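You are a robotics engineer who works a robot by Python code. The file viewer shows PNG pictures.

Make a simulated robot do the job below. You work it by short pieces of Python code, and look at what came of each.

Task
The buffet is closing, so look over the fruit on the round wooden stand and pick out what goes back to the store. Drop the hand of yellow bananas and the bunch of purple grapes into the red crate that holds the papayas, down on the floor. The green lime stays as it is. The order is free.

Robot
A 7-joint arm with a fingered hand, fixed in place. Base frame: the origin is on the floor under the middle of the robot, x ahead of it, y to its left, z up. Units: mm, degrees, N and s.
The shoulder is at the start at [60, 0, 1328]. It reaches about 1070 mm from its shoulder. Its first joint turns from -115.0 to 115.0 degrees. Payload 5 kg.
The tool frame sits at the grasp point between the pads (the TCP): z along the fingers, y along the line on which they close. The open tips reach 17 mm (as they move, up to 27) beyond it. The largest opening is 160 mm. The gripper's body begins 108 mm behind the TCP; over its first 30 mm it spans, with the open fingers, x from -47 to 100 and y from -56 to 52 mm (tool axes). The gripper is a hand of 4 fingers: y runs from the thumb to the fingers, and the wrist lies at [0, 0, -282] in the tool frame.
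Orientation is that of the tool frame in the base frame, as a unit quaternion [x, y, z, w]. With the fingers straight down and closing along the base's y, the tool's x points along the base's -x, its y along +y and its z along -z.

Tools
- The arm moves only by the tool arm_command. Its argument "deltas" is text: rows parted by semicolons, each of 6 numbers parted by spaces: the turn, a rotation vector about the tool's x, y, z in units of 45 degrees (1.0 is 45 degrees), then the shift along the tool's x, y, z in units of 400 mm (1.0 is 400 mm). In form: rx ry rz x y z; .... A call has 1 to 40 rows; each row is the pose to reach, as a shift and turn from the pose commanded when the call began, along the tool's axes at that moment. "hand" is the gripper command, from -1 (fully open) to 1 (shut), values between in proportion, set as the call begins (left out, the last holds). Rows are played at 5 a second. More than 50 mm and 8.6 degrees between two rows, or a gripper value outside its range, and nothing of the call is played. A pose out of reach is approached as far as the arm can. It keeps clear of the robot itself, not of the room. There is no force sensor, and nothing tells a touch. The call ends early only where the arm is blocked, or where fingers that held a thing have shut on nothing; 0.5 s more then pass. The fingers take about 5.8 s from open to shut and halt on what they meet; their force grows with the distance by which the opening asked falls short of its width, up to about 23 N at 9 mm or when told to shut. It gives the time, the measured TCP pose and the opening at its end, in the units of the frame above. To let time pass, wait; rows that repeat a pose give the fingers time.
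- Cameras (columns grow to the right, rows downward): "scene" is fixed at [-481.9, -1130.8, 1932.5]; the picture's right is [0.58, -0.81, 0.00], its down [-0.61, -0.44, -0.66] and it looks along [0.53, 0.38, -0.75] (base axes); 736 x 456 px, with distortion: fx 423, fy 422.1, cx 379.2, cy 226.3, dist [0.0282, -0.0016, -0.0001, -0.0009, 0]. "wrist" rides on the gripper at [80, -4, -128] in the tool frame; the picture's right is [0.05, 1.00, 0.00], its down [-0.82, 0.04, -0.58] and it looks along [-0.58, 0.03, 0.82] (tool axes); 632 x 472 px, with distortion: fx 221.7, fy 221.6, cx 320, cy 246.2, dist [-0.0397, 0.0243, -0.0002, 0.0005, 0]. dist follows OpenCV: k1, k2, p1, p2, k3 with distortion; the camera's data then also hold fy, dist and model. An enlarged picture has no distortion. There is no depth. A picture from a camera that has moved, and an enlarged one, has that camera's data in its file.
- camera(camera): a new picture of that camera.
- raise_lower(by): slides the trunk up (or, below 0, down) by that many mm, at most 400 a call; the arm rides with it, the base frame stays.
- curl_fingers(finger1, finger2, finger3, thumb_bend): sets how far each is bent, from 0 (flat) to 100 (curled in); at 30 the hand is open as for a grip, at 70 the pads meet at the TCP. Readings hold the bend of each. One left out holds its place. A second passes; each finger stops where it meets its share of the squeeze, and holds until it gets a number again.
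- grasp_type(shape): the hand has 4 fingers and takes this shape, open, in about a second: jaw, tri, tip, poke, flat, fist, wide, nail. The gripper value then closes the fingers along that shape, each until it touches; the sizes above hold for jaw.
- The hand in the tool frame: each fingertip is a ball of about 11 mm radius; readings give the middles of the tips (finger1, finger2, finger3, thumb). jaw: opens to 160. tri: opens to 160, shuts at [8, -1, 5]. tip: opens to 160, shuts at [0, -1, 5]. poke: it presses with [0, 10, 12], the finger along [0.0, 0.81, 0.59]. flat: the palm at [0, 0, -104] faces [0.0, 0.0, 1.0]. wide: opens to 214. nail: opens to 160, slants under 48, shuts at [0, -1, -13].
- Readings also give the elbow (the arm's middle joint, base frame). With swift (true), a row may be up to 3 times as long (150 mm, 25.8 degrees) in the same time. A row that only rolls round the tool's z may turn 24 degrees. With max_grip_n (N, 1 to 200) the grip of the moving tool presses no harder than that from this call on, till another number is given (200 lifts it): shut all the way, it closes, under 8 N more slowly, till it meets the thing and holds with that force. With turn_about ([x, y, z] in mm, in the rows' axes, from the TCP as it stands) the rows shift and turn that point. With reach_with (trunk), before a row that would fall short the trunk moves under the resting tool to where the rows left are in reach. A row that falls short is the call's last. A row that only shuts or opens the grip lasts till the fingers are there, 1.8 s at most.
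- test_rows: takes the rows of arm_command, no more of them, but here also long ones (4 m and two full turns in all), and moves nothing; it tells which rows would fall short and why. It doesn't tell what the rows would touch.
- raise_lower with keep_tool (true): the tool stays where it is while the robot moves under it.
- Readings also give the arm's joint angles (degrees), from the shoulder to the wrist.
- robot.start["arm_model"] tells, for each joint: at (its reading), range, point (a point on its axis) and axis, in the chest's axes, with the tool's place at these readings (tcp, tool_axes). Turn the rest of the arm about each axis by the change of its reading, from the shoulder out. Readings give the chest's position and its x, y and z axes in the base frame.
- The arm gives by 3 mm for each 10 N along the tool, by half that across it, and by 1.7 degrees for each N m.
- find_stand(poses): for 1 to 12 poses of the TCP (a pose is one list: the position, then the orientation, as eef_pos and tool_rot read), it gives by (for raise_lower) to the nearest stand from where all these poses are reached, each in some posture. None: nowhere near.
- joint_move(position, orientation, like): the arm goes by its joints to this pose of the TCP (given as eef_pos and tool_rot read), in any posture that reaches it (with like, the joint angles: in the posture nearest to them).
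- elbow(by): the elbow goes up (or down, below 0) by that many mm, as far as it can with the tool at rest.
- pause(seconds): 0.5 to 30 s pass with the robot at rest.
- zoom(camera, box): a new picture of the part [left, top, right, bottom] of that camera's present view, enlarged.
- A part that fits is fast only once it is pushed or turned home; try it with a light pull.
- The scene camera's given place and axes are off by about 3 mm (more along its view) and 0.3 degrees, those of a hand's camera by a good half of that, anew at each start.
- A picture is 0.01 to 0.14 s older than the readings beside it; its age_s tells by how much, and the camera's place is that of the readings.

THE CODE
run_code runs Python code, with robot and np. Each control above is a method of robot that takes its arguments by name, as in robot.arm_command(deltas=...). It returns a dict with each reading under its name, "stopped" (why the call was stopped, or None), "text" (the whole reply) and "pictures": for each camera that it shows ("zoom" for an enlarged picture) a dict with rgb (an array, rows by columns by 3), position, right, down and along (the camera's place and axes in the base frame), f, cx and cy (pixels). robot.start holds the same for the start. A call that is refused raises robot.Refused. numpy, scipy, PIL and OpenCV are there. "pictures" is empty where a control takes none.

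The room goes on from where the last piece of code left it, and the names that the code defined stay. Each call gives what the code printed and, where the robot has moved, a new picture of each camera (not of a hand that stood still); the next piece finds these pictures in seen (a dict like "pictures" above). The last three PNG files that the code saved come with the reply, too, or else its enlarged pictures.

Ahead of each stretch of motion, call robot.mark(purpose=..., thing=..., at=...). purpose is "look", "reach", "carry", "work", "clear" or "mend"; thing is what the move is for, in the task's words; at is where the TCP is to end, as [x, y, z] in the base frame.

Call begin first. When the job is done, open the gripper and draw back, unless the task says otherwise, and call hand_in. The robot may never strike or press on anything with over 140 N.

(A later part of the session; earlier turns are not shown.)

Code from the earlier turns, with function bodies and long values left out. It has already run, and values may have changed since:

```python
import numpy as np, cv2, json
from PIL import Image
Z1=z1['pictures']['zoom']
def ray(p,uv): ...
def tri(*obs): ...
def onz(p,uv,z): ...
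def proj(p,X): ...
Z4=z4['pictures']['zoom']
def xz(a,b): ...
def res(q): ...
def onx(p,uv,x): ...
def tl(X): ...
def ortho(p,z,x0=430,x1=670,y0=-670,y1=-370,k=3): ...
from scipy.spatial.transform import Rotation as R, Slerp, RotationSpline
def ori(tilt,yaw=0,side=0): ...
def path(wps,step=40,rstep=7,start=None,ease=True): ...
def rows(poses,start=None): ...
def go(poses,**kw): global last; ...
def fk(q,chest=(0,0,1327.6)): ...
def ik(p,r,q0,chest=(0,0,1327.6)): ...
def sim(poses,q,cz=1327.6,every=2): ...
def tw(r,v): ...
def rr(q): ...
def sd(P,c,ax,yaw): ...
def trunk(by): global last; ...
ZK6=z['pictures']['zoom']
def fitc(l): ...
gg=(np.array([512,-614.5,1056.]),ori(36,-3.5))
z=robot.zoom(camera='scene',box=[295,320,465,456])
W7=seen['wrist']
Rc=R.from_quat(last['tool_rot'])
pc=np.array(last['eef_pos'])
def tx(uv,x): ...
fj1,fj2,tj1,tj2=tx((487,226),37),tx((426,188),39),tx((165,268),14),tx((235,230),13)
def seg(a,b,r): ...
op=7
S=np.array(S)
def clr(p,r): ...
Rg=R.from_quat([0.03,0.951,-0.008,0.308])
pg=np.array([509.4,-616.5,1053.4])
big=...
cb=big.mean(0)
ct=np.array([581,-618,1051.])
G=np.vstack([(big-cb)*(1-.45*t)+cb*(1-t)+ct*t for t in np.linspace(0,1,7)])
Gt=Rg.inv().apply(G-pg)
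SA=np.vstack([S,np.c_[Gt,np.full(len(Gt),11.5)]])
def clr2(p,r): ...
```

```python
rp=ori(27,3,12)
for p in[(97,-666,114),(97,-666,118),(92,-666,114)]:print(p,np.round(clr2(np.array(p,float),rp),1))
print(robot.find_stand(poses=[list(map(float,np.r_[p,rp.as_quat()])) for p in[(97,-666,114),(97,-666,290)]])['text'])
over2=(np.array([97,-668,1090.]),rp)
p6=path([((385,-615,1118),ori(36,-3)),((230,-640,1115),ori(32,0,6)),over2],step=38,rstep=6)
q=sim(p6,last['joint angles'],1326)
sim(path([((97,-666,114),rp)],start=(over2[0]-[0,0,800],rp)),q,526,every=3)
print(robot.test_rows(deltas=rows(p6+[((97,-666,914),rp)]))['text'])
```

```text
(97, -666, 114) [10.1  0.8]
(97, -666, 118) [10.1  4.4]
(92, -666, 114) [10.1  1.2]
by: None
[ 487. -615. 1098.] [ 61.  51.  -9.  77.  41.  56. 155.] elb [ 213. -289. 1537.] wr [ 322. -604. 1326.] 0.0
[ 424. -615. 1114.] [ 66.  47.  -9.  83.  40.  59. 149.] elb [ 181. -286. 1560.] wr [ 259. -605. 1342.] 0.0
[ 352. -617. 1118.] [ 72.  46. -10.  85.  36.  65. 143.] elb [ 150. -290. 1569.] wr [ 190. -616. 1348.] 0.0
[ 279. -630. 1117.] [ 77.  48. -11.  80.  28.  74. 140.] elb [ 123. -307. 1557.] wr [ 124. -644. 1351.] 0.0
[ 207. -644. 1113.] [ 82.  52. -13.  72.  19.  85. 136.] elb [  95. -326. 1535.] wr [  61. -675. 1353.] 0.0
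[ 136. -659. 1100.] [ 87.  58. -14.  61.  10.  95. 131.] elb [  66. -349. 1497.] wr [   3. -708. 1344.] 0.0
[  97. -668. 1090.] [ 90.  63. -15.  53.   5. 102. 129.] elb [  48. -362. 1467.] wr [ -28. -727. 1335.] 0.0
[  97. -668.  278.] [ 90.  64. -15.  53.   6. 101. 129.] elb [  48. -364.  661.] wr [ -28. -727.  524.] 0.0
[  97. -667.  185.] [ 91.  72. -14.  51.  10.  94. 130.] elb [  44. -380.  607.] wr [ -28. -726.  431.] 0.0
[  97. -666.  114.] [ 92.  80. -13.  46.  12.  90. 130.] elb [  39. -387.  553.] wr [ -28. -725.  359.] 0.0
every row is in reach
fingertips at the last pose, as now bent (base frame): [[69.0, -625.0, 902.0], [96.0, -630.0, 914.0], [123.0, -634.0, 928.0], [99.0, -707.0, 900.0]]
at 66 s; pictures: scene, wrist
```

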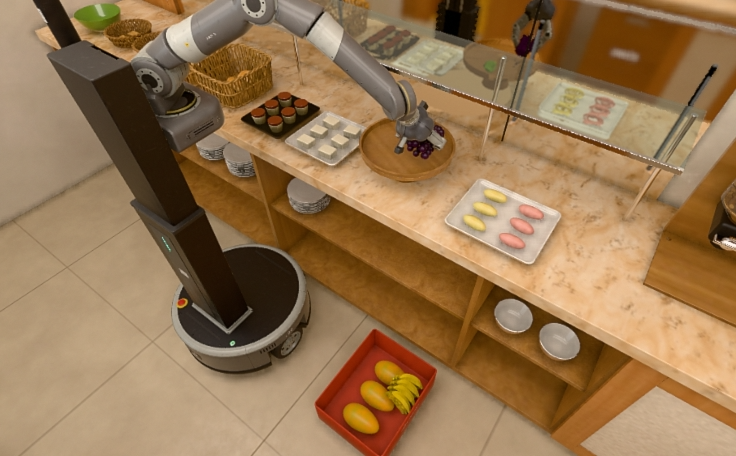

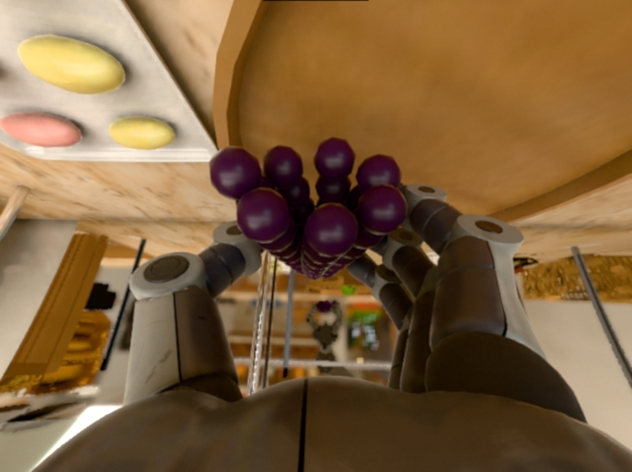

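```python
robot.mark(purpose='carry',thing='bunch of purple grapes',at=[97,-664,116])
go(p6)
ok=lambda: not last['stopped'] and 50<last['finger_gap']<60
if ok() and last['elbow'][0]<190:
    trunk(-400)
    if ok(): trunk(-400)
print(last['text'])
z=robot.zoom(camera='scene',box=[295,320,465,456]);ZK8=z['pictures']['zoom']
```

```text
clock: 68.6
eef_pos: [94.4, -669.3, 1086.3]
tool_rot: [-0.002, 0.967, 0.111, 0.229]
finger_gap: 55.3
shape: jaw
bend: [55.0, 57.0, 58.0, 55.0]
fingertips: [[29.9, 39.6, 6.4], [-0.1, 36.8, 7.0], [-29.6, 34.0, 5.9], [0.2, -41.8, 4.1]]
joint angles: [90.3, 63.9, -15.4, 52.6, 5.5, 103.0, 128.0]
elbow: [49.6, -364.4, 1465.8]
joints allow a turn about the tool's z of: [90.0, -320.0]
trunk travel left (down, up): [-937.0, 53.0]
chest position: [0.1, -1.2, 1326.4]
chest axes: [[1.0, 0.0, -0.0002], [0.0, 1.0, 0.0005], [0.0002, -0.0005, 1.0]]
None 74.7 [95.9, -667.7, 688.1] 55.3 [  97.  -668.   692.1]
None 81.1 [95.3, -667.9, 287.9] 55.3 [  97.  -668.   292.4]
clock: 81.1
eef_pos: [95.3, -667.9, 287.9]
tool_rot: [-0.003, 0.967, 0.111, 0.23]
finger_gap: 55.3
shape: jaw
bend: [56.0, 57.0, 58.0, 55.0]
fingertips: [[29.9, 39.6, 6.4], [-0.1, 36.8, 7.0], [-29.6, 34.0, 5.9], [0.2, -41.8, 4.1]]
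joint angles: [90.6, 63.7, -14.4, 52.8, 5.0, 102.4, 128.6]
elbow: [46.9, -361.2, 664.7]
trunk travel left (down, up): [-137.0, 853.0]
chest position: [0.3, -0.3, 528.8]
chest axes: [[1.0, 0.0, 0.0], [0.0, 1.0, 0.0005], [0.0, -0.0005, 1.0]]
at 81 s; pictures: scene, wrist, 113_zoom.png
```

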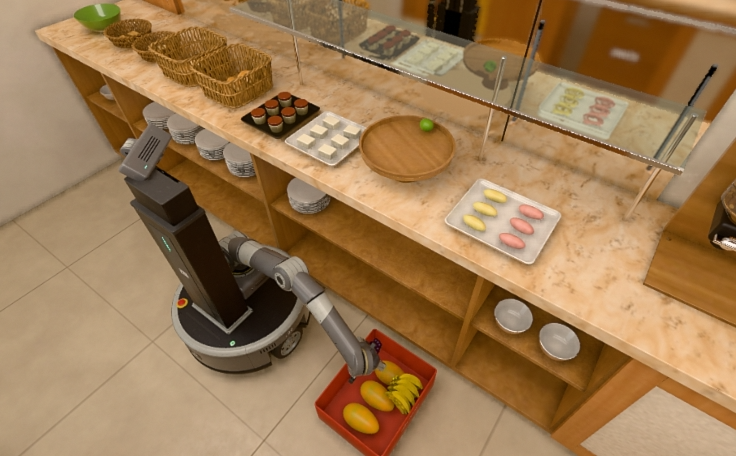

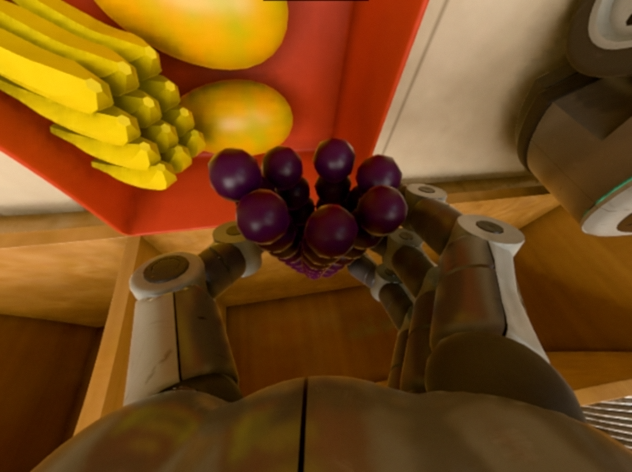

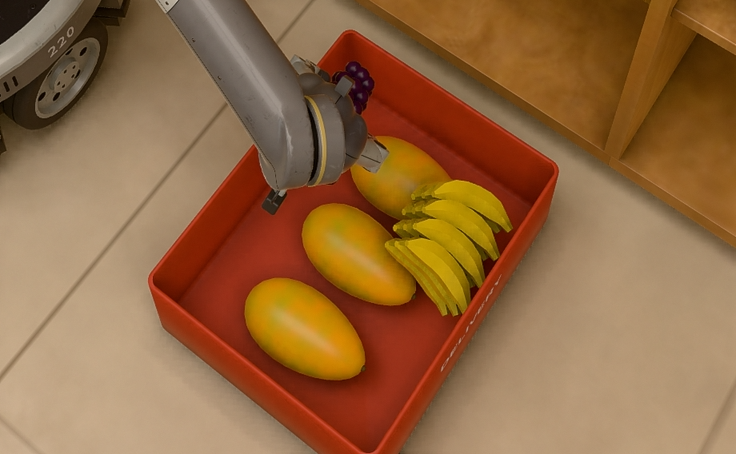

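```python
W8=seen['wrist']
z=robot.zoom(camera='wrist',box=[60,0,440,220]);ZN=z['pictures']['zoom']
print('rim outer',onz(W8,(426,5),160),onz(W8,(378,140),160),'floor',onz(W8,(352,10),4),onz(W8,(335,130),4))
print('papaya ends',onz(W8,(288,15),49),onz(W8,(293,122),49))
print('banana near ends',tri((W8,(104,98)),(ZK6,(375,285))),tri((W8,(152,65)),(ZK6,(349,287))))
print(robot.test_rows(deltas=rows([((99,-664,120),rp)]))['text'])
```

```text
rim outer [  15.3 -573.7  160. ] [ 121.5 -572.1  160. ] floor [  60.1 -576.3    4. ] [ 215.7 -571.8    4. ]
papaya ends [  55.3 -658.6   49. ] [ 169.7 -654.2   49. ]
banana near ends (array([  62.2, -804.6,  174.1]), [6.4, 6.4]) (array([  59.6, -779. ,  132.1]), [6.3, 6.3])
every row is in reach
fingertips at the last pose, as now bent (base frame): [[71.0, -622.0, 105.0], [99.0, -626.0, 116.0], [125.0, -631.0, 130.0], [101.0, -704.0, 103.0]]
at 81 s; pictures: scene, wrist, 115_zoom.png
```

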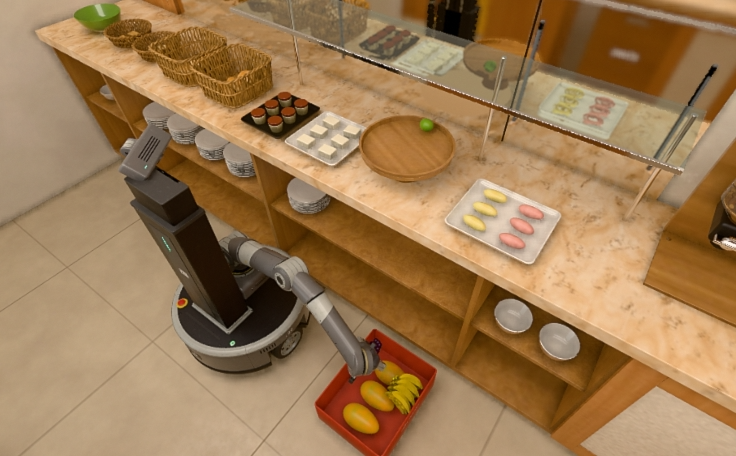

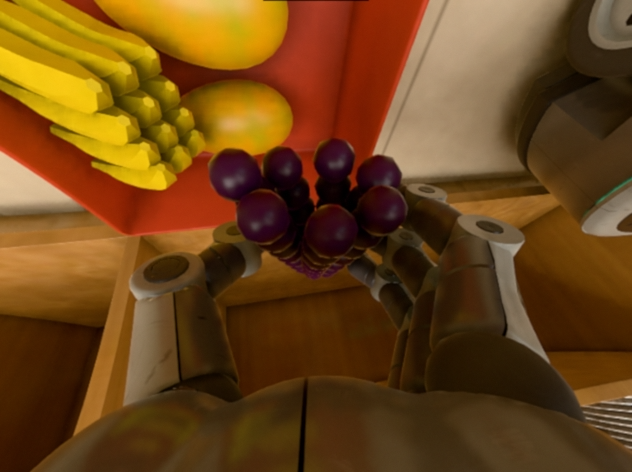

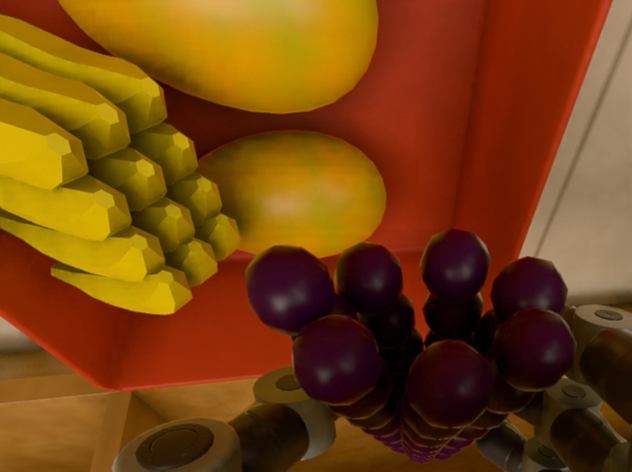

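```python
pl2=(np.array([101,-662,121.]),rp)
go(path([pl2],step=28))
if ok():
    robot.mark(purpose='clear',thing='bunch of purple grapes',at=[99,-662,117])
    go([pl2],hand=0.05)
z=robot.zoom(camera='scene',box=[320,320,450,430]);ZK9=z['pictures']['zoom']
```

```text
clock: 83.4
eef_pos: [100.4, -661.4, 120.5]
tool_rot: [0.0, 0.967, 0.107, 0.231]
finger_gap: 55.9
shape: jaw
bend: [54.0, 56.0, 57.0, 56.0]
fingertips: [[30.2, 41.8, 6.1], [0.0, 39.0, 5.7], [-30.2, 36.4, 6.5], [0.0, -40.2, 3.5]]
joint angles: [91.6, 78.7, -12.4, 48.5, 12.7, 88.8, 130.2]
elbow: [40.7, -389.6, 565.5]
joints allow a turn about the tool's z of: [50.0, -250.0]
trunk travel left (down, up): [-137.0, 853.0]
chest position: [-0.0, -0.2, 527.3]
chest axes: [[1.0, 0.0001, 0.0001], [-0.0001, 1.0, -0.0006], [-0.0001, 0.0006, 1.0]]
clock: 84.9
eef_pos: [98.6, -662.3, 114.7]
tool_rot: [-0.002, 0.968, 0.108, 0.228]
finger_gap: 78.3
shape: jaw
bend: [50.0, 49.0, 50.0, 51.0]
fingertips: [[29.7, 49.5, 6.0], [0.3, 52.4, 5.9], [-29.4, 50.9, 6.2], [0.4, -50.5, 3.9]]
joint angles: [91.5, 79.2, -12.5, 48.2, 12.7, 88.4, 130.4]
elbow: [41.0, -387.0, 563.3]
joints allow a turn about the tool's z of: [50.0, -250.0]
trunk travel left (down, up): [-137.0, 853.0]
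chest position: [-0.0, -0.5, 527.1]
chest axes: [[1.0, 0.0, 0.0], [0.0, 1.0, 0.0003], [0.0, -0.0003, 1.0]]
at 85 s; pictures: scene, wrist, 120_zoom.png
```

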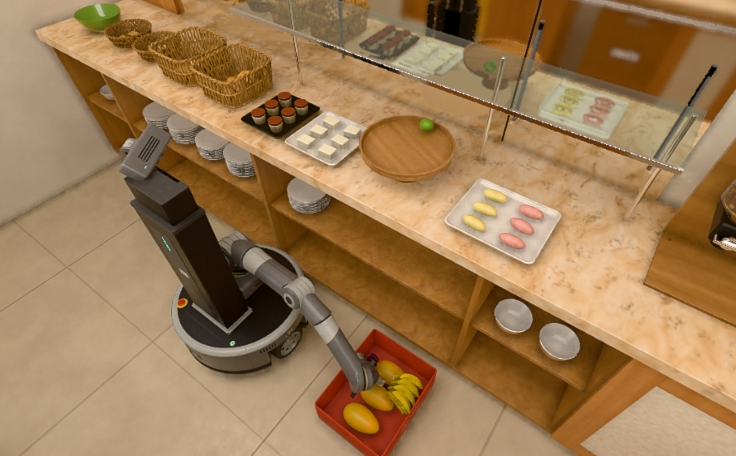

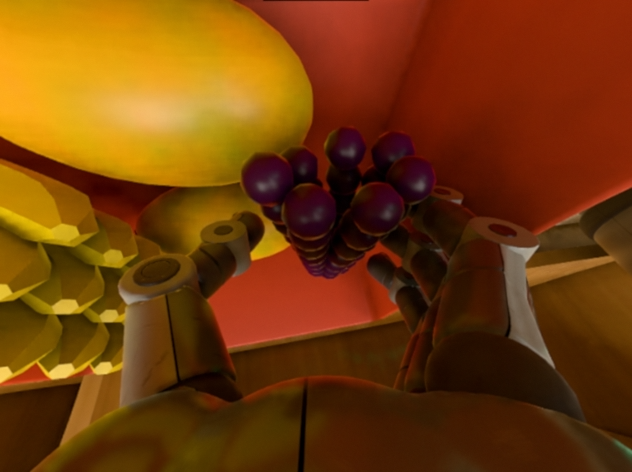

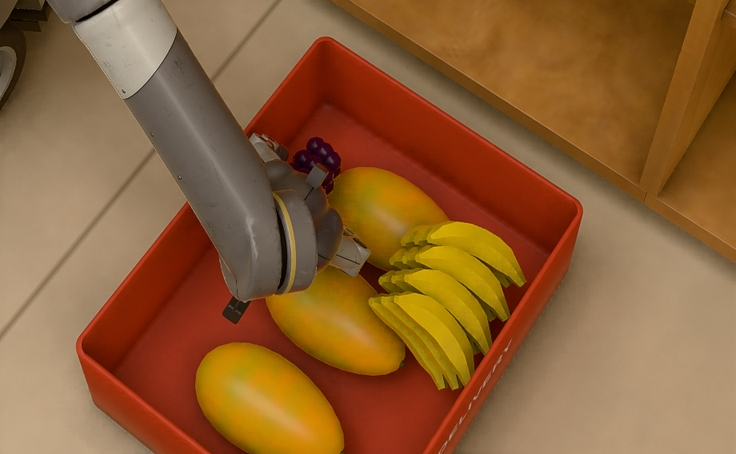

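```python
robot.mark(purpose='clear',thing='bunch of purple grapes',at=[90,-655,300])
go([(pl2[0]+np.array(d),rp) for d in [(0,-1,4),(0,-2,10),(0,-3,18),(0,-3,28),(0,-3,41),(-1,-3,60),(-3,-3,88),(-6,-1,125),(-9,4,162),(-10,7,183)]])
z=robot.zoom(camera='scene',box=[295,320,465,456]);ZK10=z['pictures']['zoom']
```

```text
clock: 87.4
eef_pos: [89.0, -654.9, 298.3]
tool_rot: [-0.001, 0.968, 0.107, 0.227]
finger_gap: 76.4
shape: jaw
bend: [51.0, 51.0, 51.0, 51.0]
fingertips: [[30.0, 49.4, 7.2], [-0.6, 48.0, 7.2], [-30.7, 49.2, 5.7], [0.4, -50.5, 3.9]]
joint angles: [90.8, 60.1, -14.0, 57.9, 4.9, 100.2, 128.3]
elbow: [44.4, -354.2, 685.2]
joints allow a turn about the tool's z of: [90.0, -190.0]
trunk travel left (down, up): [-137.0, 853.0]
chest position: [-0.0, -0.5, 526.9]
chest axes: [[1.0, 0.0, 0.0], [0.0, 1.0, 0.0003], [0.0, -0.0003, 1.0]]
at 87 s; pictures: scene, wrist, 123_zoom.png
```

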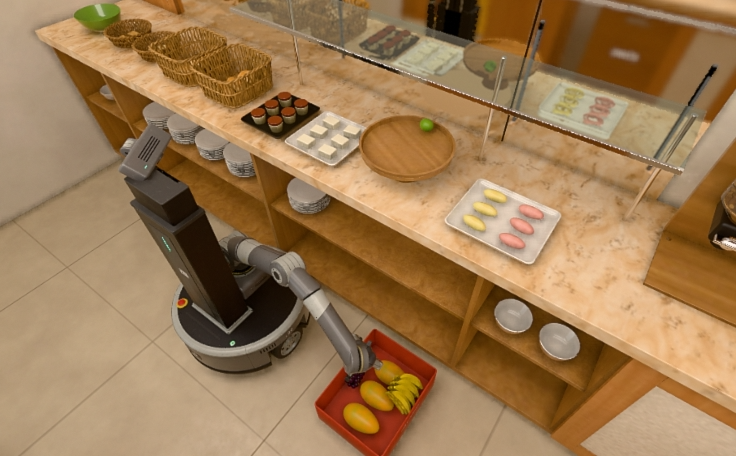

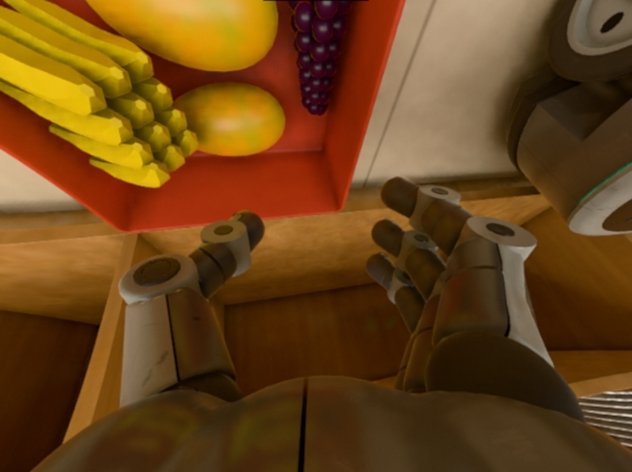

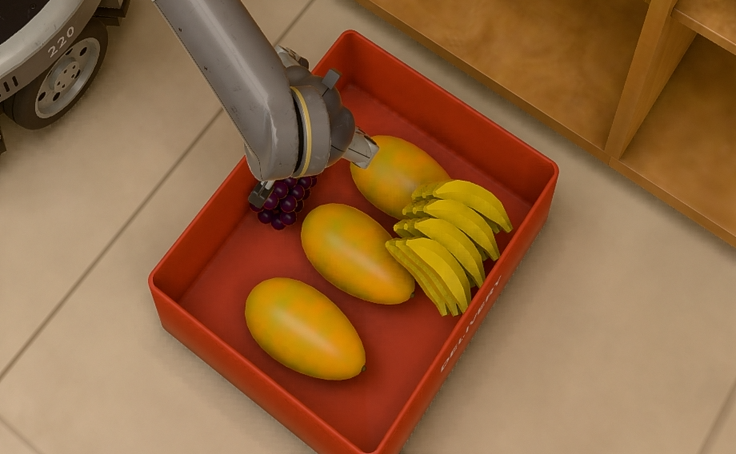

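```python
robot.mark(purpose='clear',thing='red crate',at=[70,-540,480])
pe=path([((70,-540,485),ori(15,0,0))],step=30)
t=robot.test_rows(deltas=rows(pe))['text'];print(t)
if t.startswith('every'): go(pe,hand=-1,max_grip_n=200)
z=robot.zoom(camera='scene',box=[295,320,465,456]);ZK11=z['pictures']['zoom']
z=robot.zoom(camera='scene',box=[345,85,475,195]);ZK12=z['pictures']['zoom']
Image.fromarray(np.vstack([np.hstack([Z4['rgb'],ZK11['rgb']]),np.hstack([Z1['rgb'],ZK12['rgb']])])).save('cmp.png')
```

```text
every row is in reach
fingertips at the last pose, as now bent (base frame): [[41.0, -491.0, 465.0], [70.0, -492.0, 473.0], [99.0, -491.0, 482.0], [70.0, -591.0, 476.0]]
clock: 89.9
eef_pos: [66.9, -540.5, 479.6]
tool_rot: [0.0, 0.992, 0.0, 0.129]
finger_gap: 159.0
shape: jaw
bend: [30.0, 30.0, 30.0, 31.0]
fingertips: [[29.8, 91.3, 5.5], [-0.2, 91.3, 5.9], [-30.2, 89.3, 6.2], [-0.4, -91.5, 3.4]]
joint angles: [78.6, 21.3, -23.0, 94.3, 0.2, 83.4, 136.7]
elbow: [78.4, -171.2, 875.1]
joints allow a turn about the tool's z of: [40.0, -220.0]
trunk travel left (down, up): [-137.0, 853.0]
chest position: [-0.0, -0.5, 527.6]
chest axes: [[1.0, 0.0, 0.0001], [0.0, 1.0, 0.0002], [-0.0001, -0.0002, 1.0]]
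at 90 s; pictures: scene, wrist, cmp.png
```

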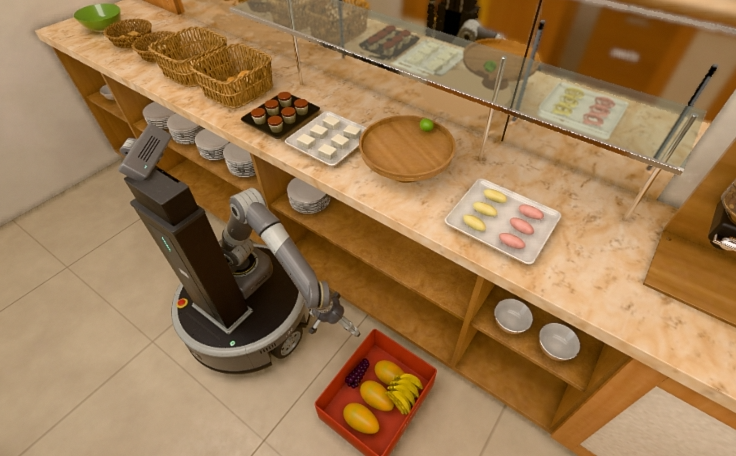

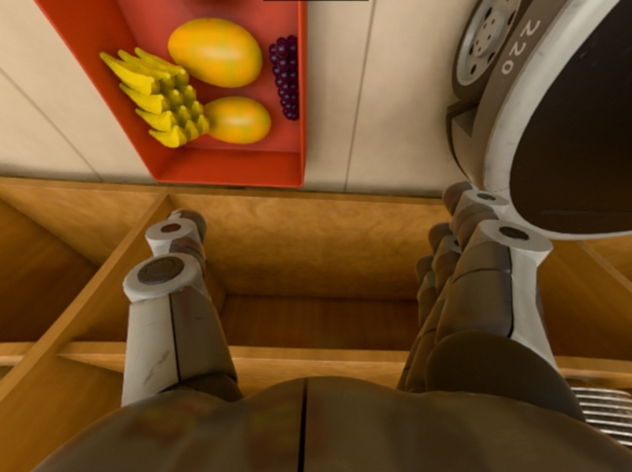

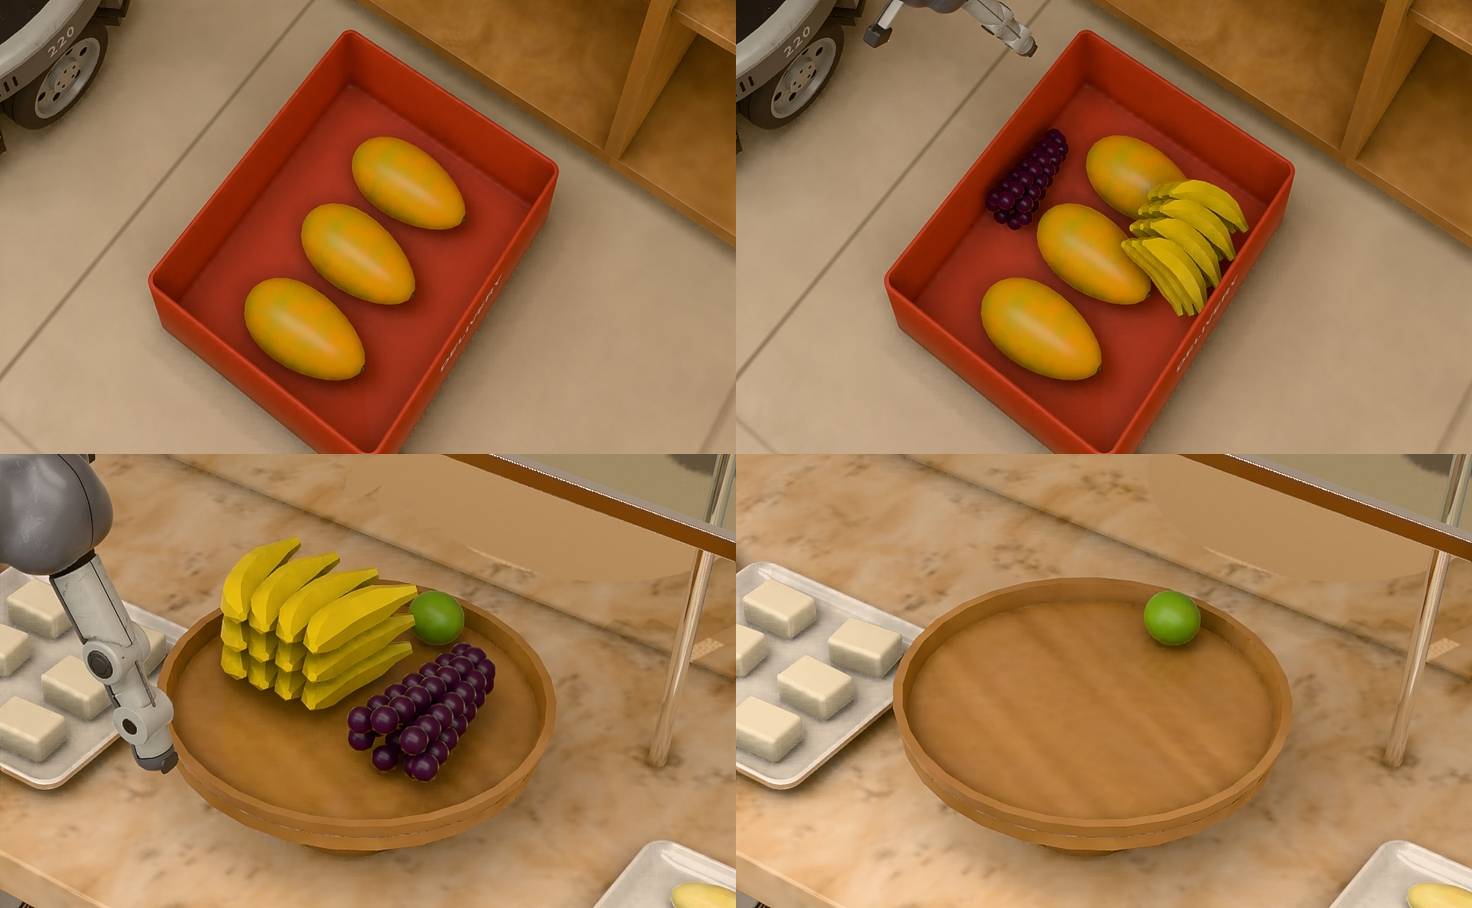

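Request:
hand_in()

```text
Handed in.
```

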